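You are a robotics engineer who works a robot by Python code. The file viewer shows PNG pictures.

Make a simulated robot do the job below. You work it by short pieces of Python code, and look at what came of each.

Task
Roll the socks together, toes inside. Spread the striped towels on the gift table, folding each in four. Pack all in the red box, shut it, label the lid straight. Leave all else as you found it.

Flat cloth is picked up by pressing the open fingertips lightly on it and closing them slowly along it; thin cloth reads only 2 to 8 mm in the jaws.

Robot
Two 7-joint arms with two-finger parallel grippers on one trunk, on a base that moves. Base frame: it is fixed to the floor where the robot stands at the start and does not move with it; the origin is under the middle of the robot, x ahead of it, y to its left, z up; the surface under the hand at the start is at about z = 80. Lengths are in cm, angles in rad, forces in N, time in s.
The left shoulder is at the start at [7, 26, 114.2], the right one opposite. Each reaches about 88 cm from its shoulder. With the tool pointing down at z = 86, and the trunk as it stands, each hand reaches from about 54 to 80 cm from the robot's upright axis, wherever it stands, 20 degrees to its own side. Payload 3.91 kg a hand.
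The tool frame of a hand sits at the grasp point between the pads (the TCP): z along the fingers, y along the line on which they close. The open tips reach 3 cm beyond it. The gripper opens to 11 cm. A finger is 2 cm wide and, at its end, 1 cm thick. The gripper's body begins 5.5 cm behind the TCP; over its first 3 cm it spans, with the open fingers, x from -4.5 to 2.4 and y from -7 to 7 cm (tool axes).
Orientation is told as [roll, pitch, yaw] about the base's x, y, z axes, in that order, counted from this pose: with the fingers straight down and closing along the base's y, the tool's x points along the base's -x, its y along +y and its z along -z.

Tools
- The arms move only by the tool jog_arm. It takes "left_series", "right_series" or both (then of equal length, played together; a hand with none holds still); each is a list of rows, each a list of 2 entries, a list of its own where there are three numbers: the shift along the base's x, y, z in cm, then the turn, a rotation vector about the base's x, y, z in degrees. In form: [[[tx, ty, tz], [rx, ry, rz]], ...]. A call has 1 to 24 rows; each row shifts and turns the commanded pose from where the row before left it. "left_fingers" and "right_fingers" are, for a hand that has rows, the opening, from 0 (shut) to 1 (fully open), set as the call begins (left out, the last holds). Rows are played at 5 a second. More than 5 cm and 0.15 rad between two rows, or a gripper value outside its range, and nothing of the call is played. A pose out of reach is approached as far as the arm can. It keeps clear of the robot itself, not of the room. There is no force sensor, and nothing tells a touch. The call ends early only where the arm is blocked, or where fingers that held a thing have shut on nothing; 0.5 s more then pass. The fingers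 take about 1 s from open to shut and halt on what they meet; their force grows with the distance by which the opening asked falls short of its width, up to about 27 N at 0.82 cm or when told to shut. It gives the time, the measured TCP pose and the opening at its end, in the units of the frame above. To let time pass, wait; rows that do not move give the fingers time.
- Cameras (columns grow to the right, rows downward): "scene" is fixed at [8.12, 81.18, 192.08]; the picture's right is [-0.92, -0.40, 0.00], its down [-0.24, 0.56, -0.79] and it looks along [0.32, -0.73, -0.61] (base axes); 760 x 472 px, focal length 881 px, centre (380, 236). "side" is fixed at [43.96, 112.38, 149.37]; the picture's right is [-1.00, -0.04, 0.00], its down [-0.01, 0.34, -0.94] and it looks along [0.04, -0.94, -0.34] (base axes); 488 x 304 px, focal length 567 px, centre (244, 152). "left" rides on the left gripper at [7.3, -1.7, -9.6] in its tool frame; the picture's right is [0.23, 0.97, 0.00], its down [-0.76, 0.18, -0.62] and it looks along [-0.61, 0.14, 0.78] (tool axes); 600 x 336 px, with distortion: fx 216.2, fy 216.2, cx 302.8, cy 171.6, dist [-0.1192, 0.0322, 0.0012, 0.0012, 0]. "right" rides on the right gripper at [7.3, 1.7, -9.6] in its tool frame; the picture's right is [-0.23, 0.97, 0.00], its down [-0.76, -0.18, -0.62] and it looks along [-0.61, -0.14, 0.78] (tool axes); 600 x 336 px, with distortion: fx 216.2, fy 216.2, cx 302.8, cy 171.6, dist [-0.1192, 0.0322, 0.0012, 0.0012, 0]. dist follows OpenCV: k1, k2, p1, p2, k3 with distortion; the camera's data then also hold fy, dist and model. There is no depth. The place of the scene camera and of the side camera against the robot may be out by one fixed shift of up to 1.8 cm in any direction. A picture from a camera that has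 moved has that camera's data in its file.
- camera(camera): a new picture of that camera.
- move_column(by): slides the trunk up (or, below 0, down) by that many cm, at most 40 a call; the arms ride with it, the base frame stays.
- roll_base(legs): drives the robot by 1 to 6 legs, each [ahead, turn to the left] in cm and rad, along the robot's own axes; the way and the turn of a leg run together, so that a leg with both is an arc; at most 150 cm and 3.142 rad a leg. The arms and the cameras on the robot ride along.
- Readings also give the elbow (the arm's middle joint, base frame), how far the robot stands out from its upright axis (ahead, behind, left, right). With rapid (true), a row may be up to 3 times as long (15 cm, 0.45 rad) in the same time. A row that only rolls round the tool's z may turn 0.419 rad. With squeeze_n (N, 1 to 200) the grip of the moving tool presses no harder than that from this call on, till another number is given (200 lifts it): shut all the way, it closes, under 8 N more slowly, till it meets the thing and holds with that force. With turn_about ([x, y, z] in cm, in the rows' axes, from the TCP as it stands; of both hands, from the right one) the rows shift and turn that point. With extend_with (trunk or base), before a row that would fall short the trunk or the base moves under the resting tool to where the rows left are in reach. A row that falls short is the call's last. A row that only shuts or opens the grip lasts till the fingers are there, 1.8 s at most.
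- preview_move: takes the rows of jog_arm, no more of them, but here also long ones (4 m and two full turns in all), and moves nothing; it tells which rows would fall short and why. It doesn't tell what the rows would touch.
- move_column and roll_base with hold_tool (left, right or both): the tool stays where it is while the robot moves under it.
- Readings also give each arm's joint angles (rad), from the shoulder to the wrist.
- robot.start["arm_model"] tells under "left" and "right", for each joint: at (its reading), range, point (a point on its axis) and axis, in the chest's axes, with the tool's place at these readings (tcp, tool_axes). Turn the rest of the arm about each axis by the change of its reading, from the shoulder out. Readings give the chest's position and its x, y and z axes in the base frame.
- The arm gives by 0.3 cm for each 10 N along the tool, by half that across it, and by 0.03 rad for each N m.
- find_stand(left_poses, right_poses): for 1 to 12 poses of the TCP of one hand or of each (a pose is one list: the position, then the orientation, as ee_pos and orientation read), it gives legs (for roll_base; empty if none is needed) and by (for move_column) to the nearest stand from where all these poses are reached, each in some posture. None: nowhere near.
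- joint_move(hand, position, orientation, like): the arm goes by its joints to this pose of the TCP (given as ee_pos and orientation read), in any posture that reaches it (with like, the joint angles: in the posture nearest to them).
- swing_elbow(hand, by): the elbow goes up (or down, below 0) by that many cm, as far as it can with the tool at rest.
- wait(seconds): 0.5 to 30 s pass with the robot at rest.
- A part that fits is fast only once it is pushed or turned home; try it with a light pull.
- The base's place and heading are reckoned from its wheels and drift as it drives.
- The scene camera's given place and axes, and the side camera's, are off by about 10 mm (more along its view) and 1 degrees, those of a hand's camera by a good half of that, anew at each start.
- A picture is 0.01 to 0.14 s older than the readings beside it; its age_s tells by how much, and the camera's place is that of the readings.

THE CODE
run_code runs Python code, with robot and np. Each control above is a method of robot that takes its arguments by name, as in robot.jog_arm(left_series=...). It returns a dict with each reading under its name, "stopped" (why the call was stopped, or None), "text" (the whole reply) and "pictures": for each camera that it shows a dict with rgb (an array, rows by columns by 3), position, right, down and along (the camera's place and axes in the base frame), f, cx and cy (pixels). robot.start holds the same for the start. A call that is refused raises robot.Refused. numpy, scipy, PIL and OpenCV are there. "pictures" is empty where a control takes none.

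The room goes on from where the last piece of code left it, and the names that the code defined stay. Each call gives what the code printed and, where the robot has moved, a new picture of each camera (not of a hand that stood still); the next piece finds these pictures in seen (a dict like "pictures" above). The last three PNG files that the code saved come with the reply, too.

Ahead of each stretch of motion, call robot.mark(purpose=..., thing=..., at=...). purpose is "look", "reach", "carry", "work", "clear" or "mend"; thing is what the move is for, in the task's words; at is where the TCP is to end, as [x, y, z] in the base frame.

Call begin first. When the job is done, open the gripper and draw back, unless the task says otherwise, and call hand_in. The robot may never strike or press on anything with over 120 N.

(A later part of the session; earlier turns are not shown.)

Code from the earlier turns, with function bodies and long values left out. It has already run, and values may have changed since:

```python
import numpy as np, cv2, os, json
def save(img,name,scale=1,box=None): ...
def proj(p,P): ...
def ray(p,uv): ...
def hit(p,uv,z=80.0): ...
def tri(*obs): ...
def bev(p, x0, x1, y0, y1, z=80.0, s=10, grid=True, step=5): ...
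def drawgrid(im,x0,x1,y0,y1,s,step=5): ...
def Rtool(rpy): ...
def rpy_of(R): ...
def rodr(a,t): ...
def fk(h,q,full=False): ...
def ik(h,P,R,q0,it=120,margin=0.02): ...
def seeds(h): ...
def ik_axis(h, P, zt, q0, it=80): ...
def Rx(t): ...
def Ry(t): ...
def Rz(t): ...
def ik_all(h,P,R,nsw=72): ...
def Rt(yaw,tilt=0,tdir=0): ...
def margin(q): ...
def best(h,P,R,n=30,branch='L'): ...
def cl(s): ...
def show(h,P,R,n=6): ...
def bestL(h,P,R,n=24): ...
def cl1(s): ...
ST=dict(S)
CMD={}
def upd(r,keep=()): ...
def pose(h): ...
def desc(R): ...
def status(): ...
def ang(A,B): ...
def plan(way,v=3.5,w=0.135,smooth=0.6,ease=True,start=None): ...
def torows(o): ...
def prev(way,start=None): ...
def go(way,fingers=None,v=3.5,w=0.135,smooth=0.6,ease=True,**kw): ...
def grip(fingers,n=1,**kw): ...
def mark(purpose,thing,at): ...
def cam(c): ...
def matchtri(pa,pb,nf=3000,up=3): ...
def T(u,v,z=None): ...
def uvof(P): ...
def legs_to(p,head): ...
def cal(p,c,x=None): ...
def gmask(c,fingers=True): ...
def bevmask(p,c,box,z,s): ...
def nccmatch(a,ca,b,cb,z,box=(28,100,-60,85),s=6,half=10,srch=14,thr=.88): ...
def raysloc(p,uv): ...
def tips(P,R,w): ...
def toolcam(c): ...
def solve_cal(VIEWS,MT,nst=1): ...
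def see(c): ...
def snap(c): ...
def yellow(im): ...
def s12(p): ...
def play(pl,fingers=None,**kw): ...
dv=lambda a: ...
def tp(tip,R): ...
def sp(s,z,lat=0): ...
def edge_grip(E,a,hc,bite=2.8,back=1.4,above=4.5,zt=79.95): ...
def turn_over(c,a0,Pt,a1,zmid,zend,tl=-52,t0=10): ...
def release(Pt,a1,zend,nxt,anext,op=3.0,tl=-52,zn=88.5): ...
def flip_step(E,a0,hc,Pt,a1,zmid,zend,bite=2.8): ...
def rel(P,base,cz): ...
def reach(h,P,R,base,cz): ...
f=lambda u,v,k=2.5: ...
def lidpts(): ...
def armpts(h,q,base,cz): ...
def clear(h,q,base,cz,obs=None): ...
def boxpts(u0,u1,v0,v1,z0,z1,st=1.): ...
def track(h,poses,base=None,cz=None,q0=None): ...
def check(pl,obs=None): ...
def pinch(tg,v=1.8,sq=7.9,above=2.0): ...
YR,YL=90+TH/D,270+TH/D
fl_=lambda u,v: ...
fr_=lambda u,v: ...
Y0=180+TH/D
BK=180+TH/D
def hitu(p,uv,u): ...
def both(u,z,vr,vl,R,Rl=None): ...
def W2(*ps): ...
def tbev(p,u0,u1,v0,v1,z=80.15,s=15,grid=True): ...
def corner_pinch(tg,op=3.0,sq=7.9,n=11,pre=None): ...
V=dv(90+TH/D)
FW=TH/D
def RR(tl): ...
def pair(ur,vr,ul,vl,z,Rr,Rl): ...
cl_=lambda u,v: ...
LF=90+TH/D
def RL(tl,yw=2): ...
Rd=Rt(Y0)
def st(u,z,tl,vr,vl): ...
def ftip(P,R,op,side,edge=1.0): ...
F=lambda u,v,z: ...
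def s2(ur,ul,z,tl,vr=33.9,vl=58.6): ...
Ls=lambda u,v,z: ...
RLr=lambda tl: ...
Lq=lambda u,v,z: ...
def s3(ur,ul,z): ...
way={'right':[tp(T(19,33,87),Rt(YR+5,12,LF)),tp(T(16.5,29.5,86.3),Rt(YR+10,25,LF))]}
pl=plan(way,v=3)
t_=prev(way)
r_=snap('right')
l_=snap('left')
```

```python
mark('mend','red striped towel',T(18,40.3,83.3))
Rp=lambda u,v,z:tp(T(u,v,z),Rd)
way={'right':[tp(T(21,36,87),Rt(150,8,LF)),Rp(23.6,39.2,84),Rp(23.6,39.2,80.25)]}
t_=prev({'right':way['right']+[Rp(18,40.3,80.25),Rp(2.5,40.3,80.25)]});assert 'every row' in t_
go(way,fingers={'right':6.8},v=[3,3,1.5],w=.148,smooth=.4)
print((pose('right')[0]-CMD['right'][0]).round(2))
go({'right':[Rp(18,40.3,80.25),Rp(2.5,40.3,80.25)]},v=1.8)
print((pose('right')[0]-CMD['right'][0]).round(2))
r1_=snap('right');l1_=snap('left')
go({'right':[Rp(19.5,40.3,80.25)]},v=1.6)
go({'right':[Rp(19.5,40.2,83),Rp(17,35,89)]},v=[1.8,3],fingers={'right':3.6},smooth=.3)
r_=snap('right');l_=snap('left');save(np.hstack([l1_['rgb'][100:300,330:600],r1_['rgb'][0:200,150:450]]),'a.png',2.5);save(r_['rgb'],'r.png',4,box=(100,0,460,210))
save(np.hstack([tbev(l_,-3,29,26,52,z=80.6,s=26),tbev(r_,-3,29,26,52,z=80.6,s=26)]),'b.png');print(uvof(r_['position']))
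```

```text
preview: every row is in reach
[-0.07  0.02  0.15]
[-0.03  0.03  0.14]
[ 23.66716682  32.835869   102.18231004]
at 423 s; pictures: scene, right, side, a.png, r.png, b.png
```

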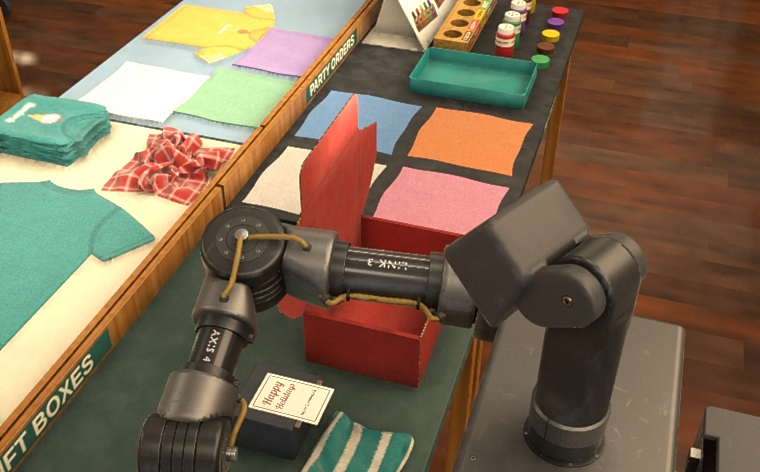

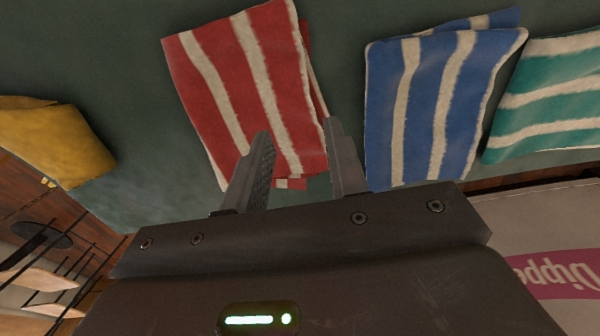

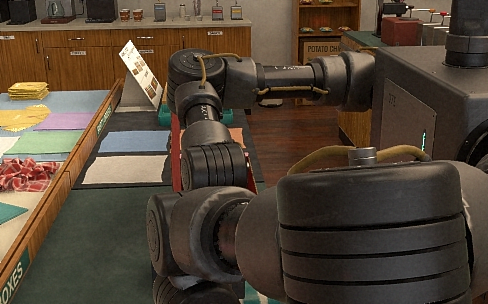

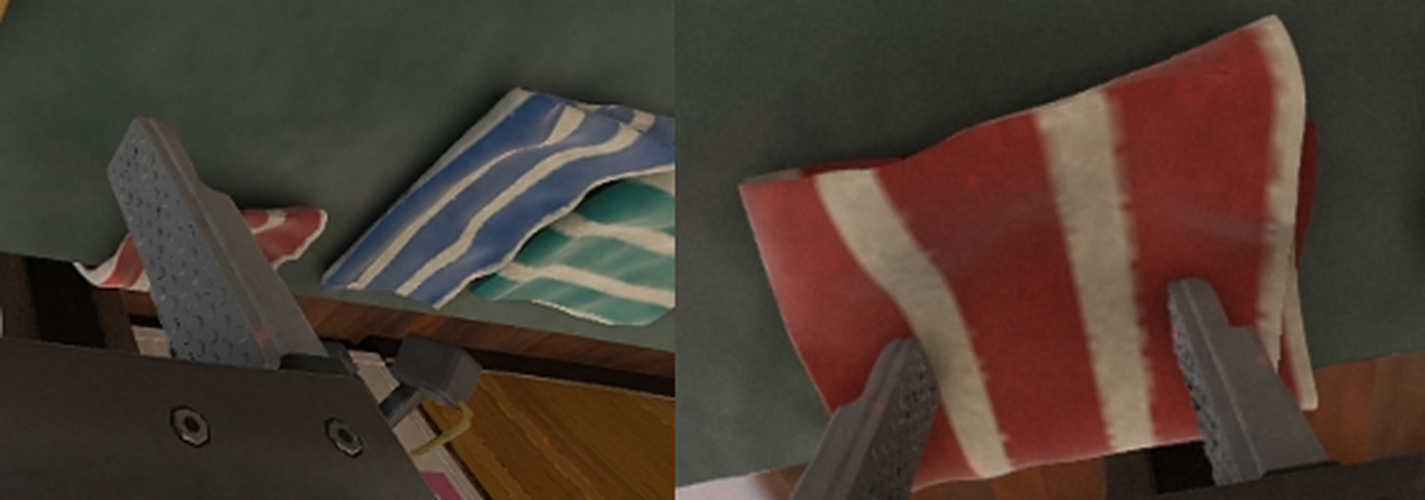

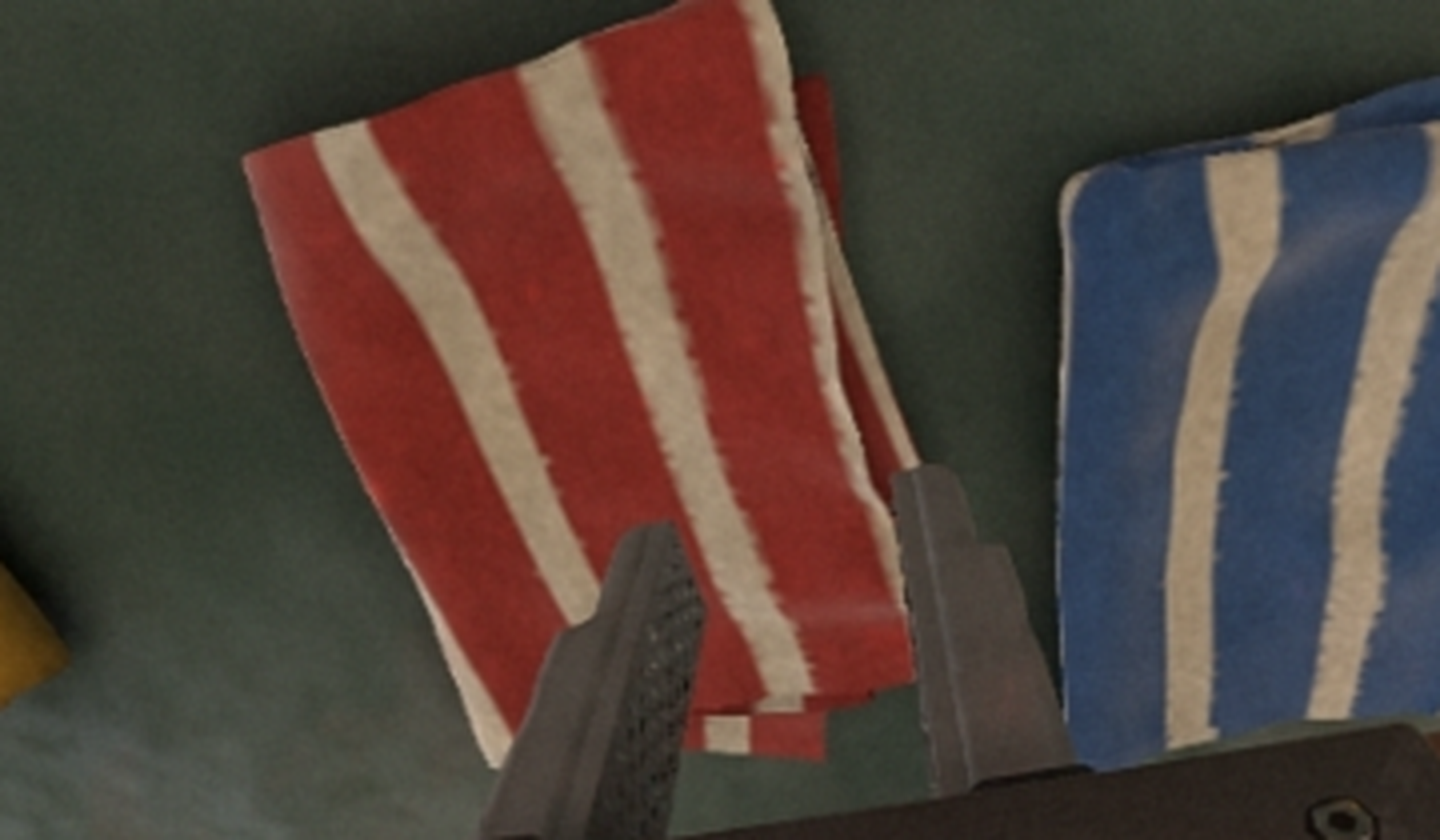

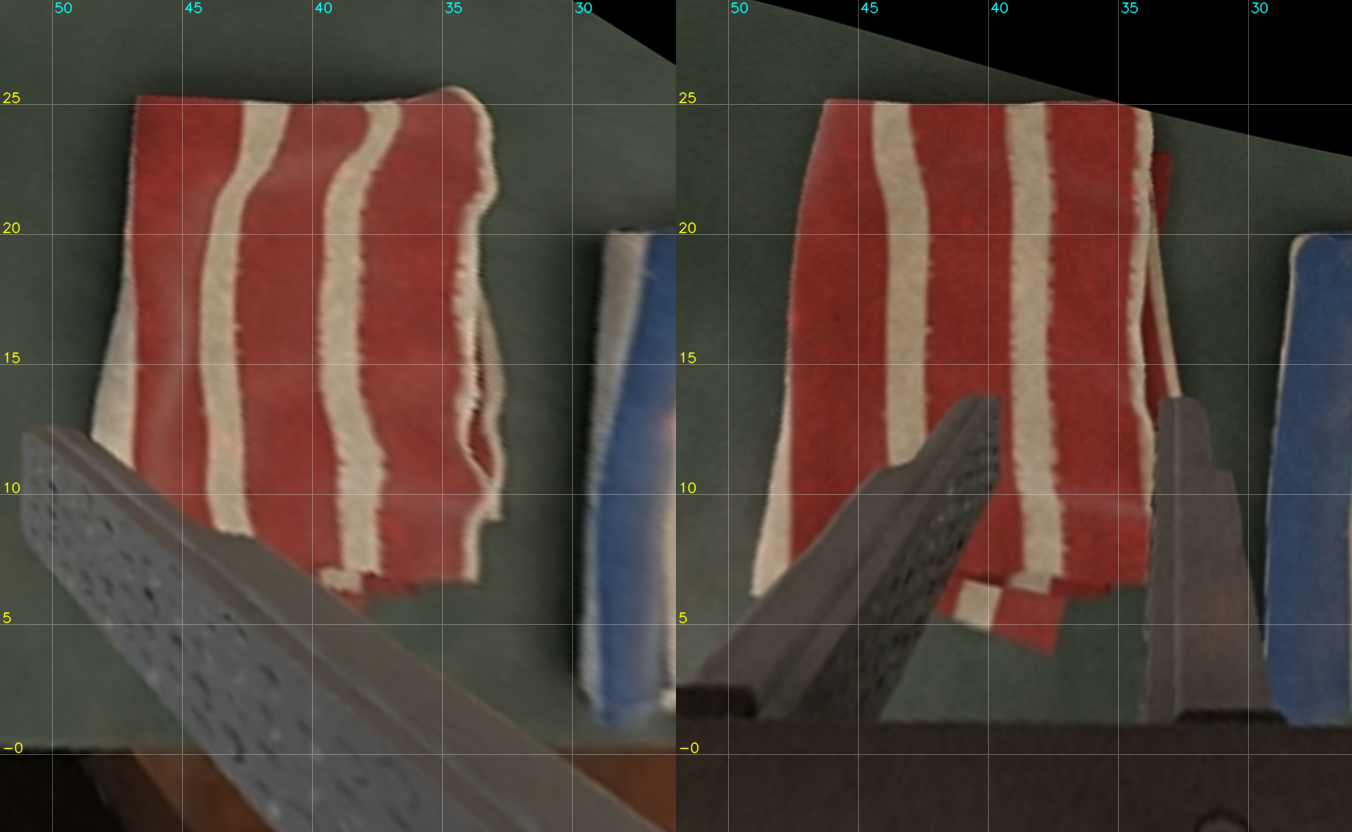

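```python
mark('mend','red striped towel',T(16,37.2,83.4))
Rg=Rt(Y0)
way={'right':[tp(T(19,24,93),Rt(150)),tp(T(21,15,95),Rt(YR+10))],'left':[tp(T(17.5,52,92),Rg),tp(T(16,35.2,85),Rg)]}
t_=prev(way);assert 'every row' in t_
go(way,fingers={'left':5.2},v=3.5,w=.148)
l_=snap('left');save(l_['rgb'],'l.png',4,box=(130,0,490,210));save(tbev(l_,0,26,26,52,z=80.6,s=30),'b.png')
```

```text
preview: every row is in reach
at 426 s; pictures: scene, right, left, side, l.png, b.png
```

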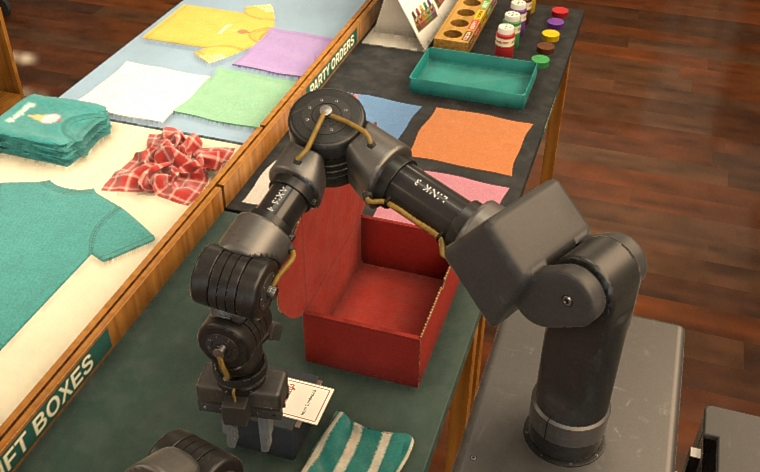

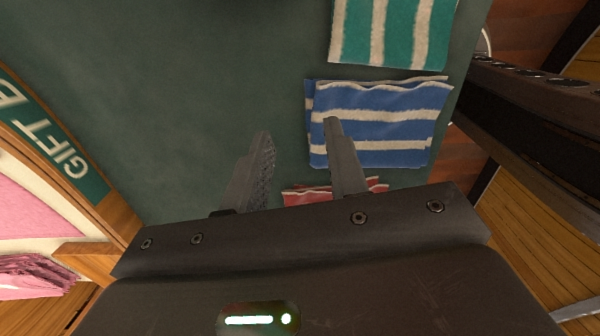

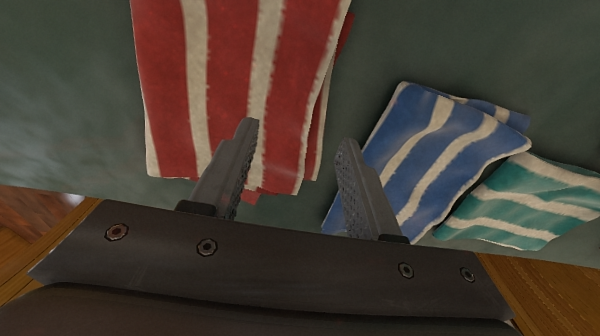

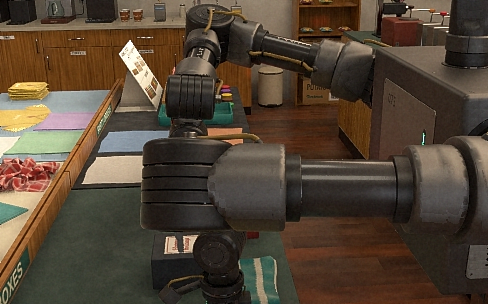

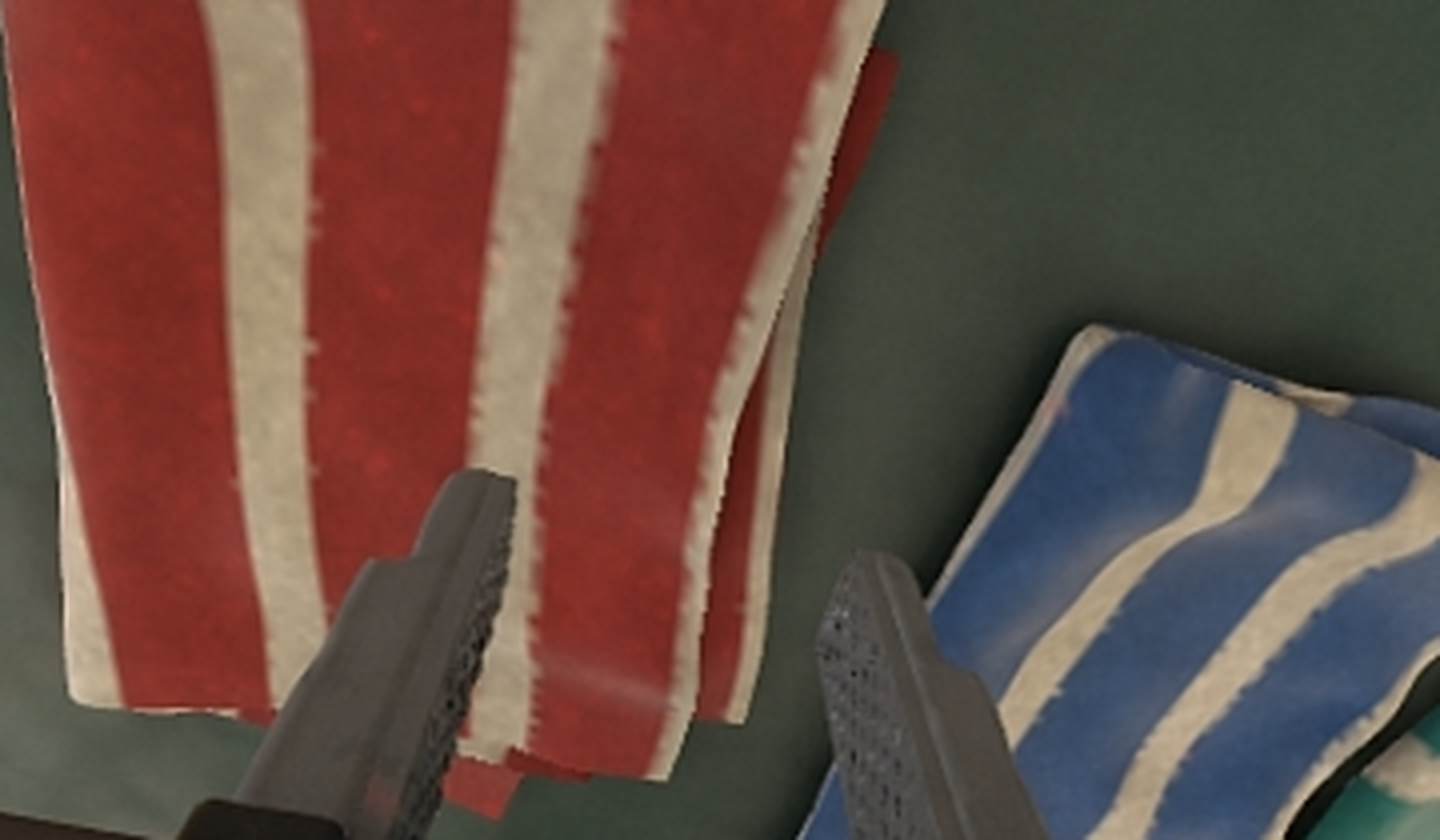

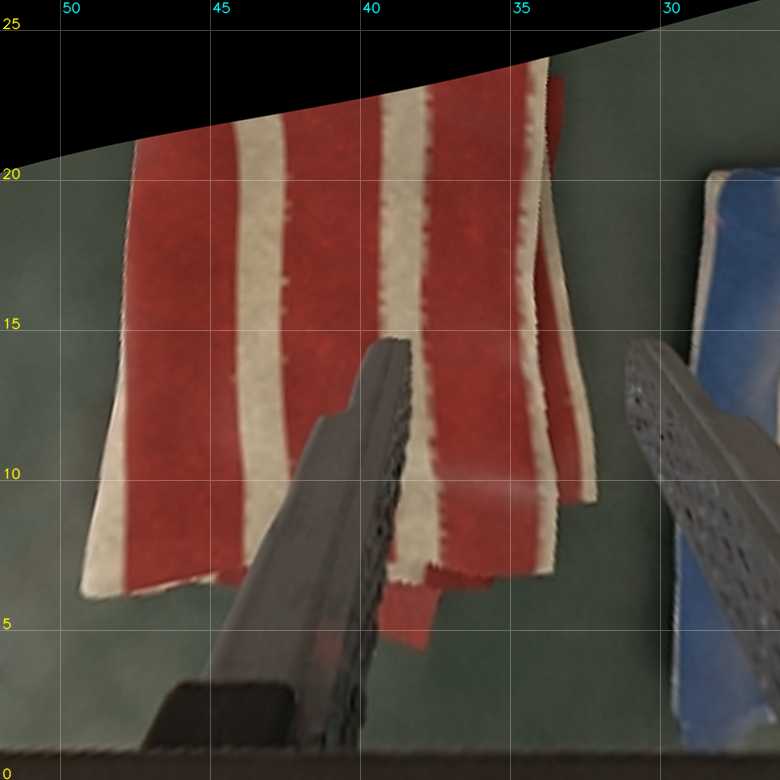

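```python
status()
pl_=snap('left'); pr_=snap('right')
save(pl_['rgb'],'a.png',2); save(pr_['rgb'],'b.png',2)
save(tbev(pl_,-5,45,10,65,80.5,14),'c.png',1)
```

```text
t 425.5 stopped None base [8.76, 29.92, 0.11] chest [8.73, 30.01, 124.35]
  left [49.36, 36.56, 87.97] yaw/tilt/dir [-173.9, 0.3, 141.0] grip 5.16 q [1.63, -0.02, -2.03, 1.85, -1.12, -0.06, 0.26]
  right [56.44, 17.11, 98.06] yaw/tilt/dir [106.0, 0.3, -52.0] grip 3.6 q [1.84, 0.44, -1.97, 2.05, -1.22, 0.09, 1.4]
at 426 s; pictures: a.png, b.png, c.png
```

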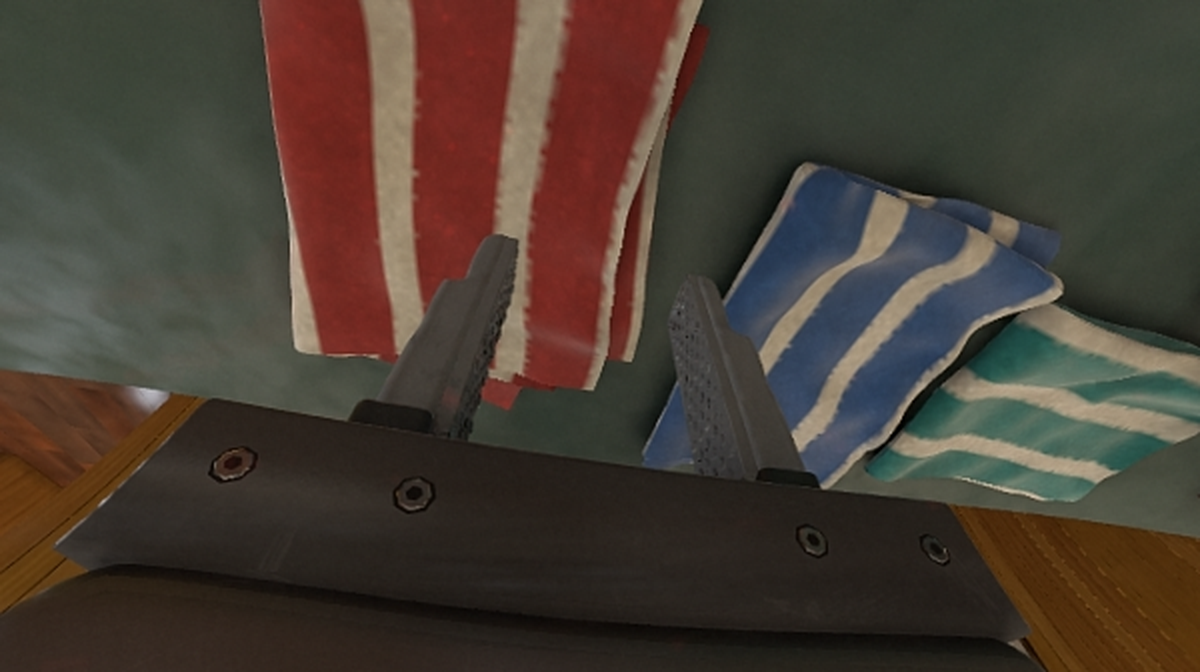

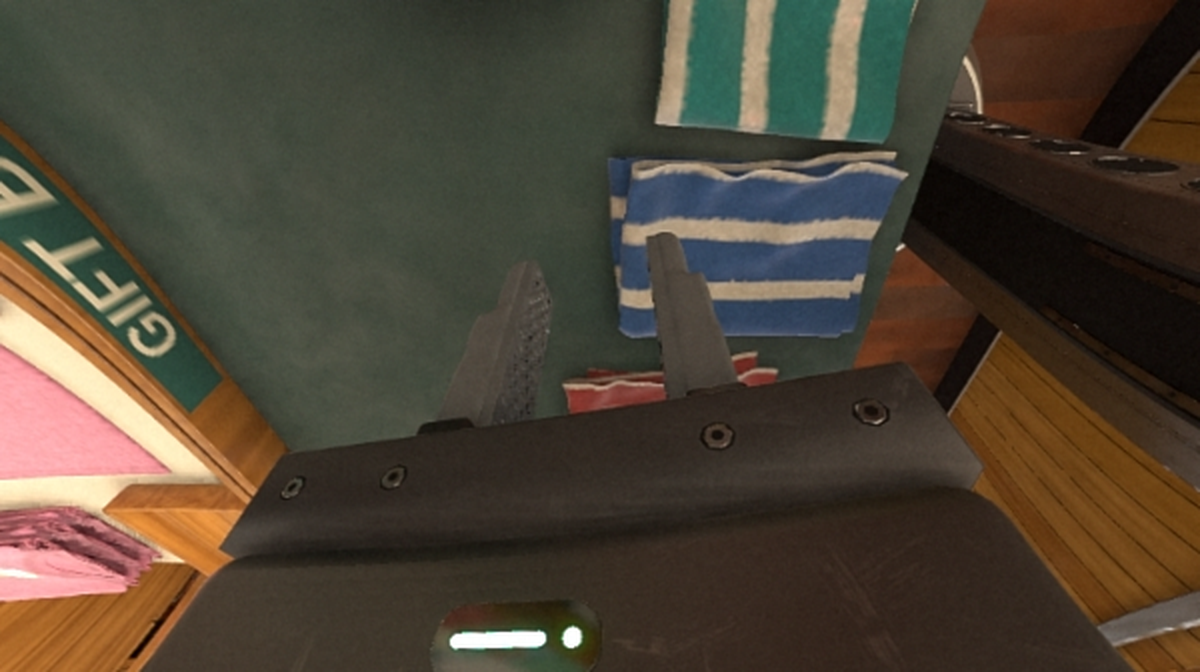

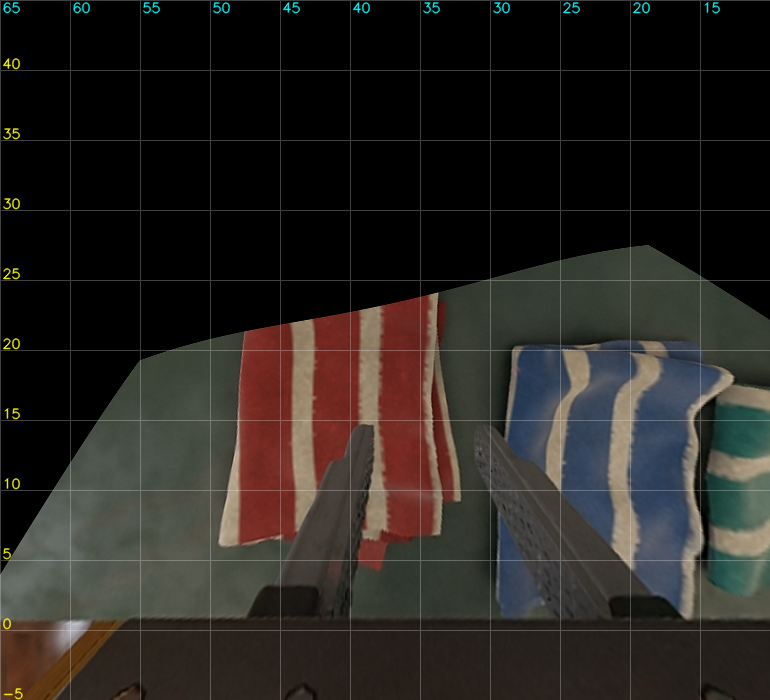

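```python
save(pl_['rgb'],'a.png',5,(220,0,400,220))
save(pr_['rgb'],'b.png',6,(260,150,420,230))
print(uvof(pose('left')[0]+3*pose('left')[1][:,2]))
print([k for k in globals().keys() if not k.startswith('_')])
```

```text
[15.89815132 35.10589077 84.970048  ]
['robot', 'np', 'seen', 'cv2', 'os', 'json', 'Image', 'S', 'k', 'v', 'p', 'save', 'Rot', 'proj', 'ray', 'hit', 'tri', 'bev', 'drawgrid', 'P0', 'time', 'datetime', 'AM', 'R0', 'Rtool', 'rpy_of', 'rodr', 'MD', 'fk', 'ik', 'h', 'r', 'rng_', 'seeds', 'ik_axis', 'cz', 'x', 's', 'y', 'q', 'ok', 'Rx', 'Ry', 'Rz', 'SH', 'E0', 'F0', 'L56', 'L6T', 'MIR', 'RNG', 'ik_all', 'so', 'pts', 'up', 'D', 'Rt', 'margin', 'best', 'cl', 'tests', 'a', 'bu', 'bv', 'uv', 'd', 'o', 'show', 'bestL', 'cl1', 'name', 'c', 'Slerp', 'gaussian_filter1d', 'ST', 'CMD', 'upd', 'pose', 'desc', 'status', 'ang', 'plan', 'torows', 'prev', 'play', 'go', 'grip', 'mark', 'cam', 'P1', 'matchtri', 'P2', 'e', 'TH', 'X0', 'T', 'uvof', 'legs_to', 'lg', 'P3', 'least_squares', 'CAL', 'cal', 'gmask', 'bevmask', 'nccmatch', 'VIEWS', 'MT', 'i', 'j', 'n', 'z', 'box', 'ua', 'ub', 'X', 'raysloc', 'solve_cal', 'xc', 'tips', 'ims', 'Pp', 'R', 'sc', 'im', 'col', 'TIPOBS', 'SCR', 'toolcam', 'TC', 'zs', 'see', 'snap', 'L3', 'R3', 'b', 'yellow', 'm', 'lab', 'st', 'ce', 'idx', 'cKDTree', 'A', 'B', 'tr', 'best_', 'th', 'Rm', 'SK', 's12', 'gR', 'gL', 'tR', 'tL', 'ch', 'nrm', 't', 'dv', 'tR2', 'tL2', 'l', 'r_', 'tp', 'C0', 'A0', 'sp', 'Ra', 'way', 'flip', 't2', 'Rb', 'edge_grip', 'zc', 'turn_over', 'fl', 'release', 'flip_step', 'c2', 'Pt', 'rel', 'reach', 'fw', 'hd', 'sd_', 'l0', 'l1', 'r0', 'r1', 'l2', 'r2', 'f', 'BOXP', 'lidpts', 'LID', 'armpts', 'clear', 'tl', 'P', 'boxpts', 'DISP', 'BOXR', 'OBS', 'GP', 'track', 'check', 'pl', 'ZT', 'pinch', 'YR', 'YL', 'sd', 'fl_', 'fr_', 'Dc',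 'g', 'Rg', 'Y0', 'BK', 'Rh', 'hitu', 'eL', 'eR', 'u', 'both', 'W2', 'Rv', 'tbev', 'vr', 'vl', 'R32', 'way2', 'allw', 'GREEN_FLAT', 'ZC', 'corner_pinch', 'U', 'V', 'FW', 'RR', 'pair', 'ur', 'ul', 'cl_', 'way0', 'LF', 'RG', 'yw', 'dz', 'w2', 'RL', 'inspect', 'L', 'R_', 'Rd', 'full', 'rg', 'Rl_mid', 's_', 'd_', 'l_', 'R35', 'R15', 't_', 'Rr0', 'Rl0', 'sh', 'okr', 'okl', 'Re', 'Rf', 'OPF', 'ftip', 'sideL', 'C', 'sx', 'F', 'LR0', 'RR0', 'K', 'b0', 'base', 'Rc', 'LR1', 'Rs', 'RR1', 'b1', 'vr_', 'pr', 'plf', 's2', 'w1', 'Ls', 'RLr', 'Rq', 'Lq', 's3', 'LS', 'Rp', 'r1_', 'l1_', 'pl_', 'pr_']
at 426 s; pictures: a.png, b.png
```

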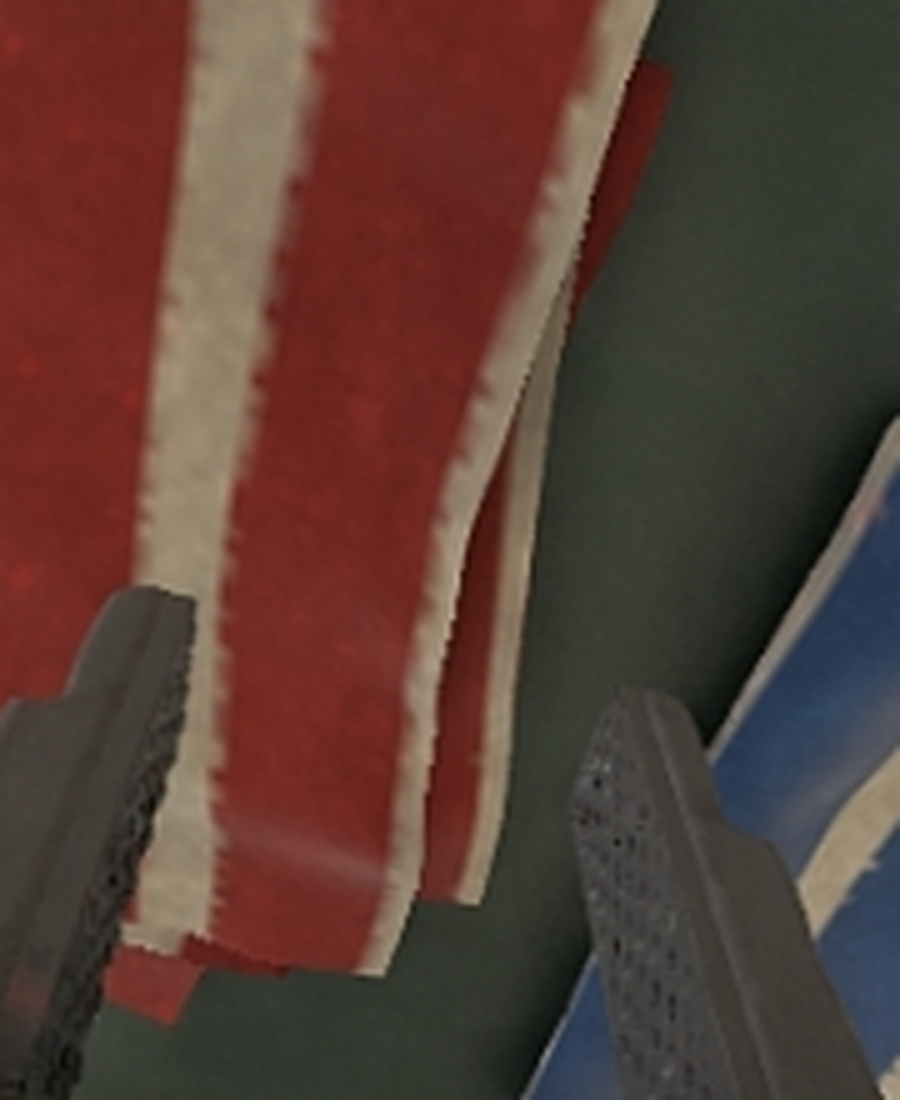

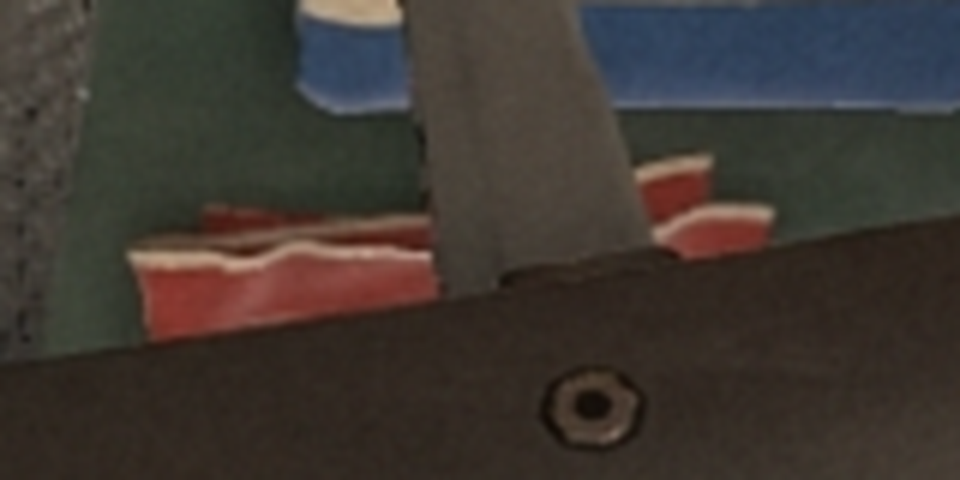

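```python
mark('mend','red striped towel',T(16,37.3,83.3))
corner_pinch({'left':(T(16,34.75),Rd,80.3,2.5*V[:2])},op=5.2,n=13)
status()
p=snap('left');save(p['rgb'],'b.png',2)
```

```text
press {'left': [-0.11, -0.15, 0.06]}
grip {'left': 1.04} press {'left': [-0.09, -0.06, 0.06]} dt 3.1999999999999886
t 429.8 stopped None base [8.76, 29.92, 0.11] chest [8.69, 29.98, 124.35]
  left [49.13, 38.65, 83.36] yaw/tilt/dir [-173.8, 0.2, 51.0] grip 1.04 q [1.54, 0.02, -2.09, 1.82, -1.07, -0.16, 0.19]
  right [56.4, 17.11, 98.05] yaw/tilt/dir [106.0, 0.2, -29.0] grip 3.6 q [1.84, 0.44, -1.97, 2.05, -1.21, 0.09, 1.4]
at 430 s; pictures: scene, left, side, a.png, b.png
```

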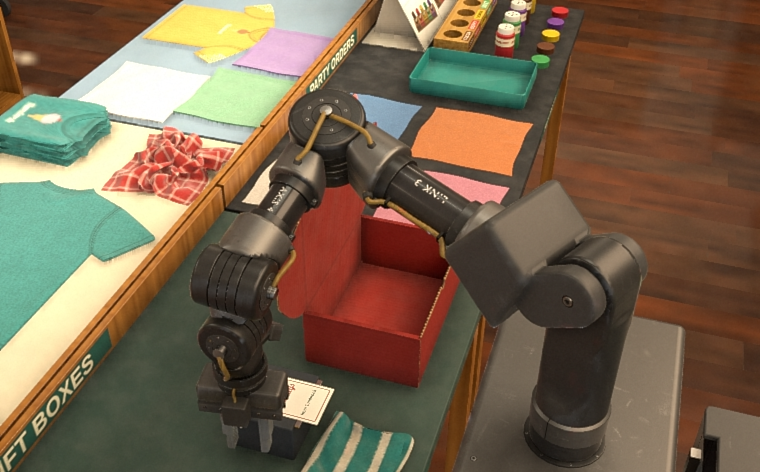

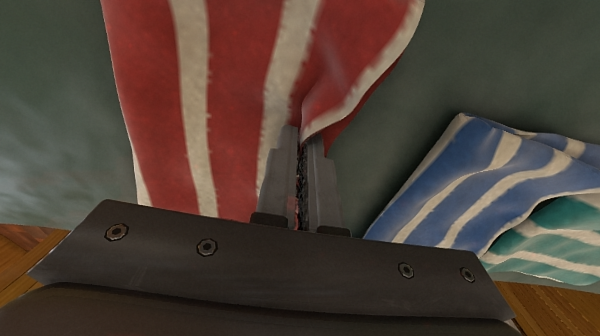

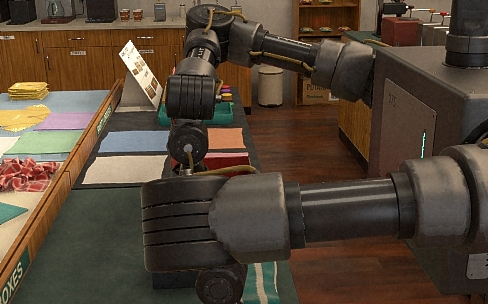

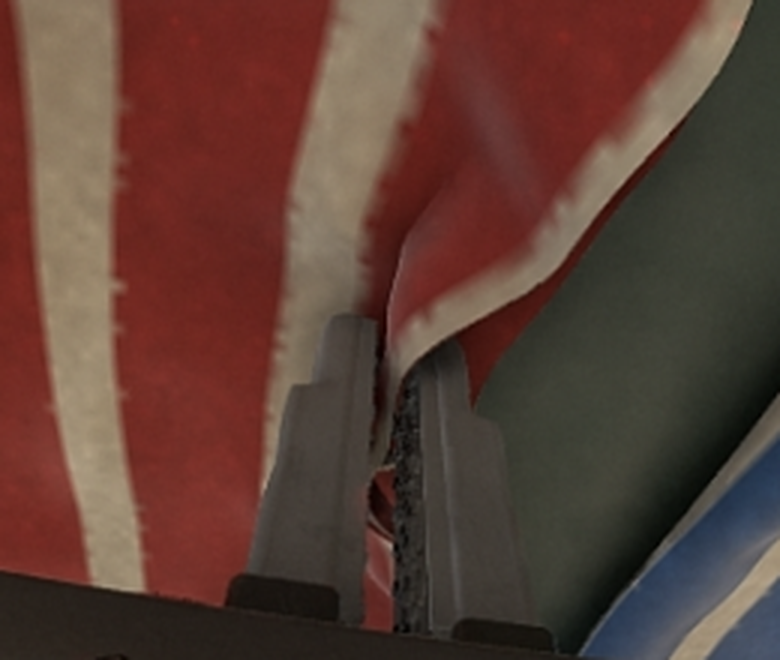

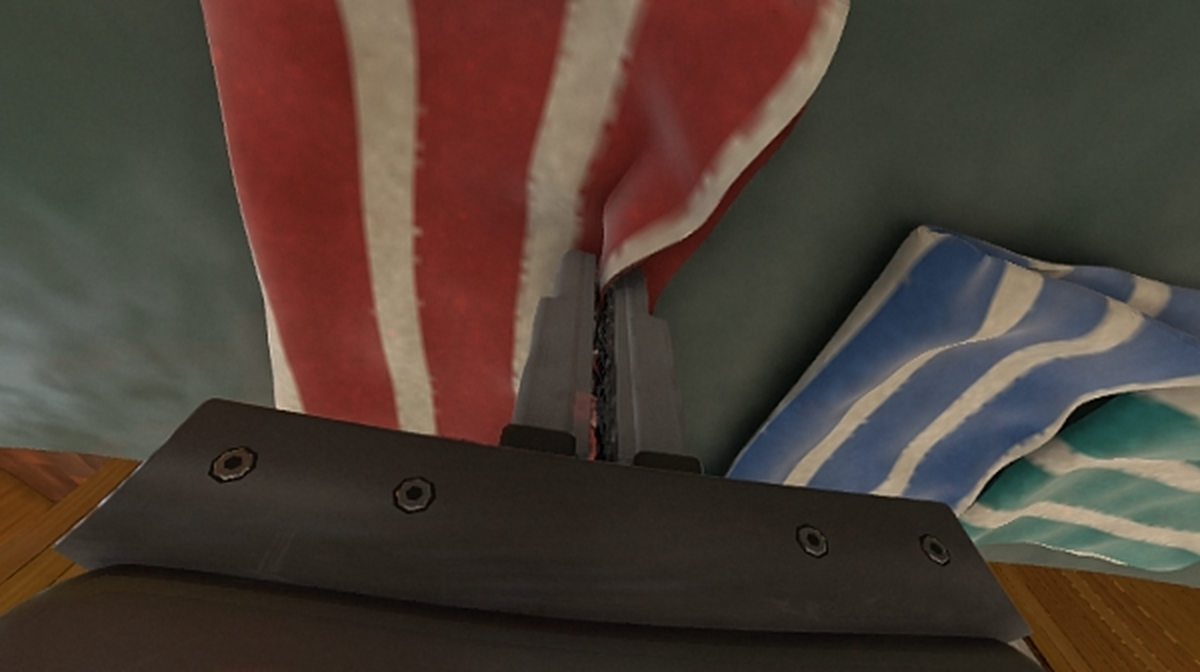

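```python
go({'left':[tp(T(16,39.5,88.5),Rd)]},fingers={'left':0},v=2.5)
status()
p=snap('left');q_=snap('right');save(p['rgb'],'a.png',5,(210,40,400,230));save(q_['rgb'],'b.png',2)
```

```text
t 432.0 stopped None base [8.76, 29.92, 0.11] chest [8.74, 29.97, 124.3]
  left [48.87, 40.85, 91.48] yaw/tilt/dir [-173.9, 0.2, 96.0] grip 0.38 q [1.71, 0.11, -2.01, 2.0, -1.13, -0.04, 0.28]
  right [56.44, 17.1, 98.04] yaw/tilt/dir [106.0, 0.2, -40.0] grip 3.6 q [1.84, 0.44, -1.97, 2.05, -1.21, 0.09, 1.4]
at 433 s; pictures: scene, left, side, a.png, b.png
```

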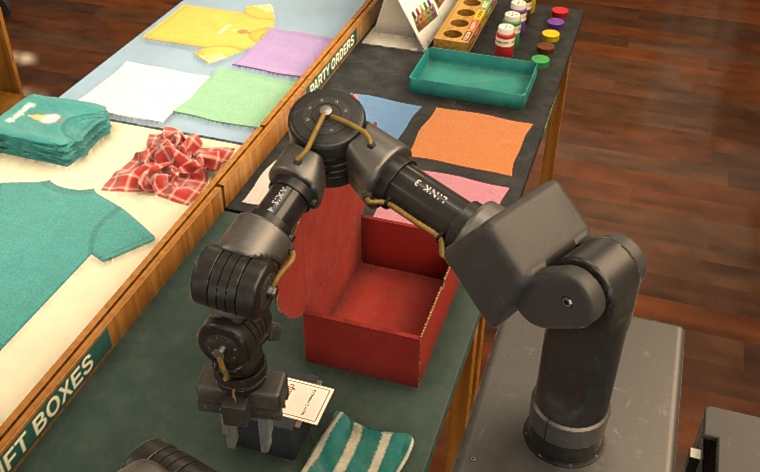

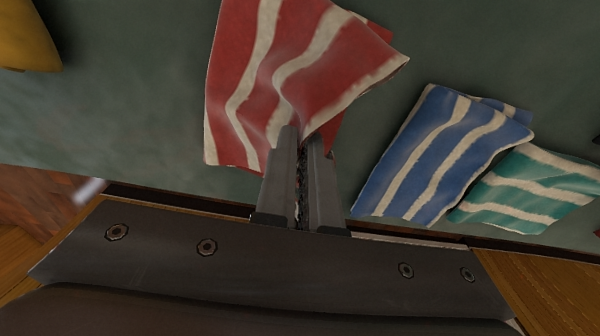

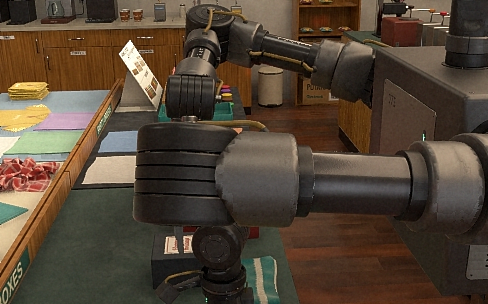

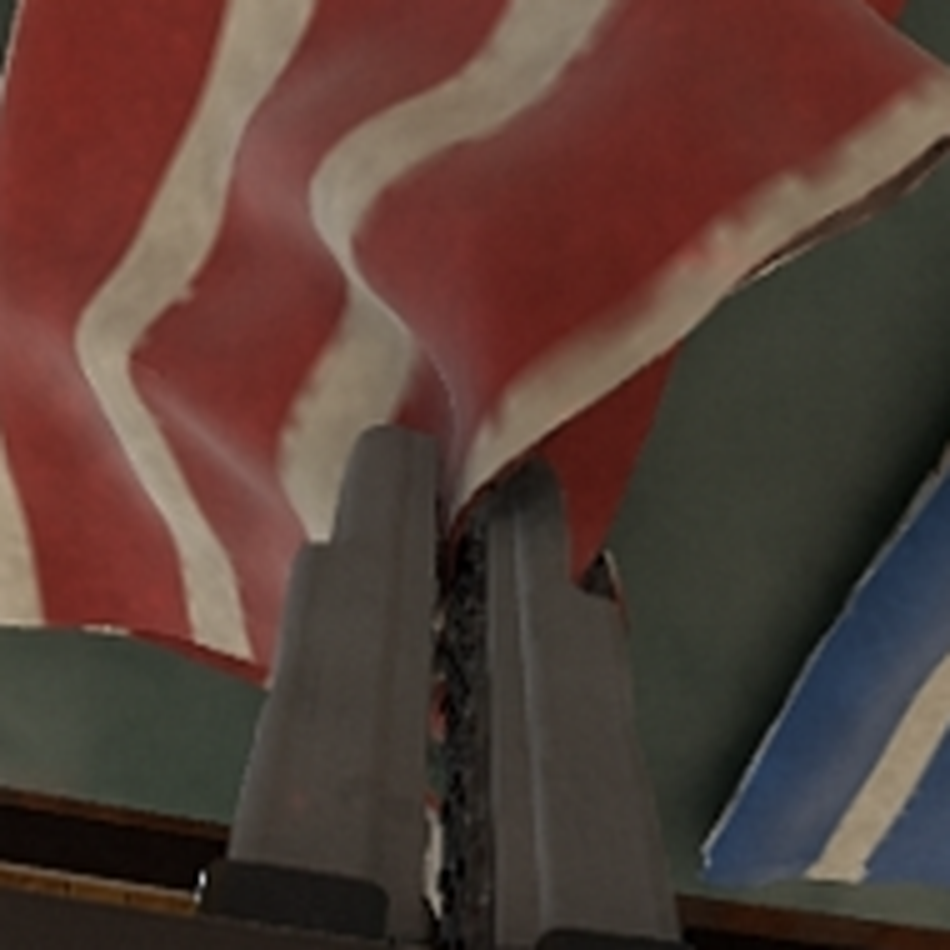

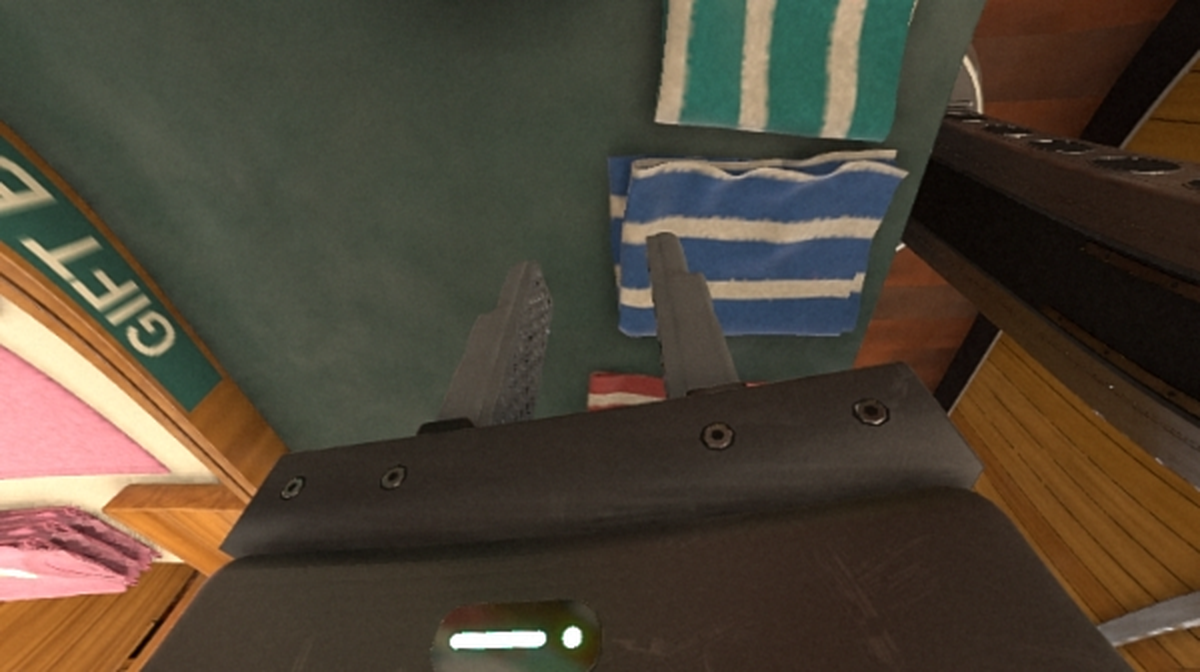

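```python
way={'left':[tp(T(17,44,97),Rd),tp(T(22,46,106),Rt(200)),tp(T(30,46,109.5),Rt(245)),tp(T(36.5,46,109),Rt(YL))]}
pl=plan(way,v=3.2,w=.14,smooth=.8);check(pl);prev(way)
w2={'left':way['left']+[tp(T(30,46,104.5),Rt(YL)),tp(T(19,46,93.5),Rt(YL,8,FW)),tp(T(10,46,84.5),Rt(YL,16,FW)),tp(T(6.5,46,81.6),Rt(YL,18,FW))]}
prev(w2)
for u_ in (30,8):
    a,b=st(u_,80.1,3.5,38.5,53.5)
    print(reach('right',*a,ST['robot x, y, heading'],124.3),reach('left',*b,ST['robot x, y, heading'],124.3))
```

```text
left rows 17 hand clearance 30.1 arm axis clearance 37.9 ik ok True
preview: every row is in reach
preview: every row is in reach
0.15 0.41
0.14 0.2
at 433 s; pictures: scene, side
```

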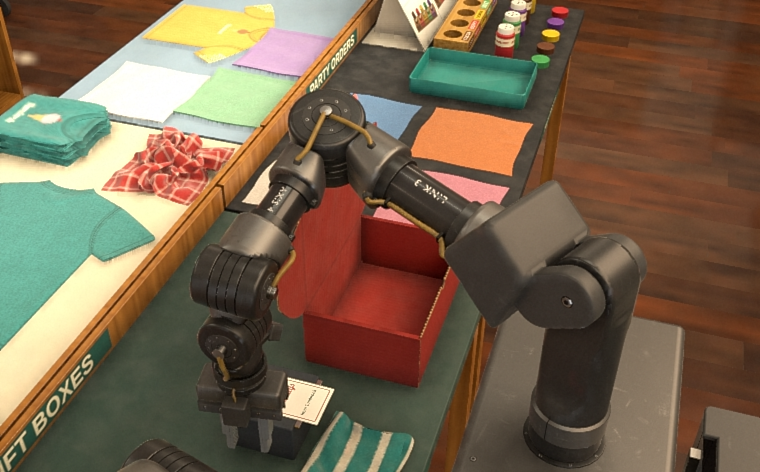

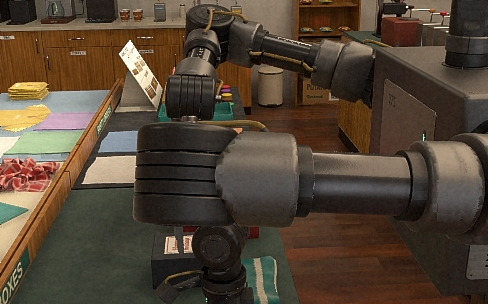

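```python
mark('mend','red striped towel',T(36.5,46,112))
play(pl,{'left':0},squeeze_n=20)
status()
p=snap('left');save(p['rgb'],'a.png',2);save(p['rgb'],'b.png',4,(190,20,430,240))
```

```text
t 436.5 stopped None base [8.76, 29.92, 0.11] chest [8.72, 30.0, 124.29]
  left [68.62, 49.49, 111.94] yaw/tilt/dir [-84.1, 0.2, 62.0] grip 0.35 q [2.06, 0.09, -2.13, 1.2, -1.28, 0.63, 1.06]
  right [56.42, 17.13, 98.04] yaw/tilt/dir [106.0, 0.2, -40.0] grip 3.6 q [1.84, 0.44, -1.97, 2.05, -1.21, 0.09, 1.4]
at 437 s; pictures: scene, left, side, a.png, b.png
```

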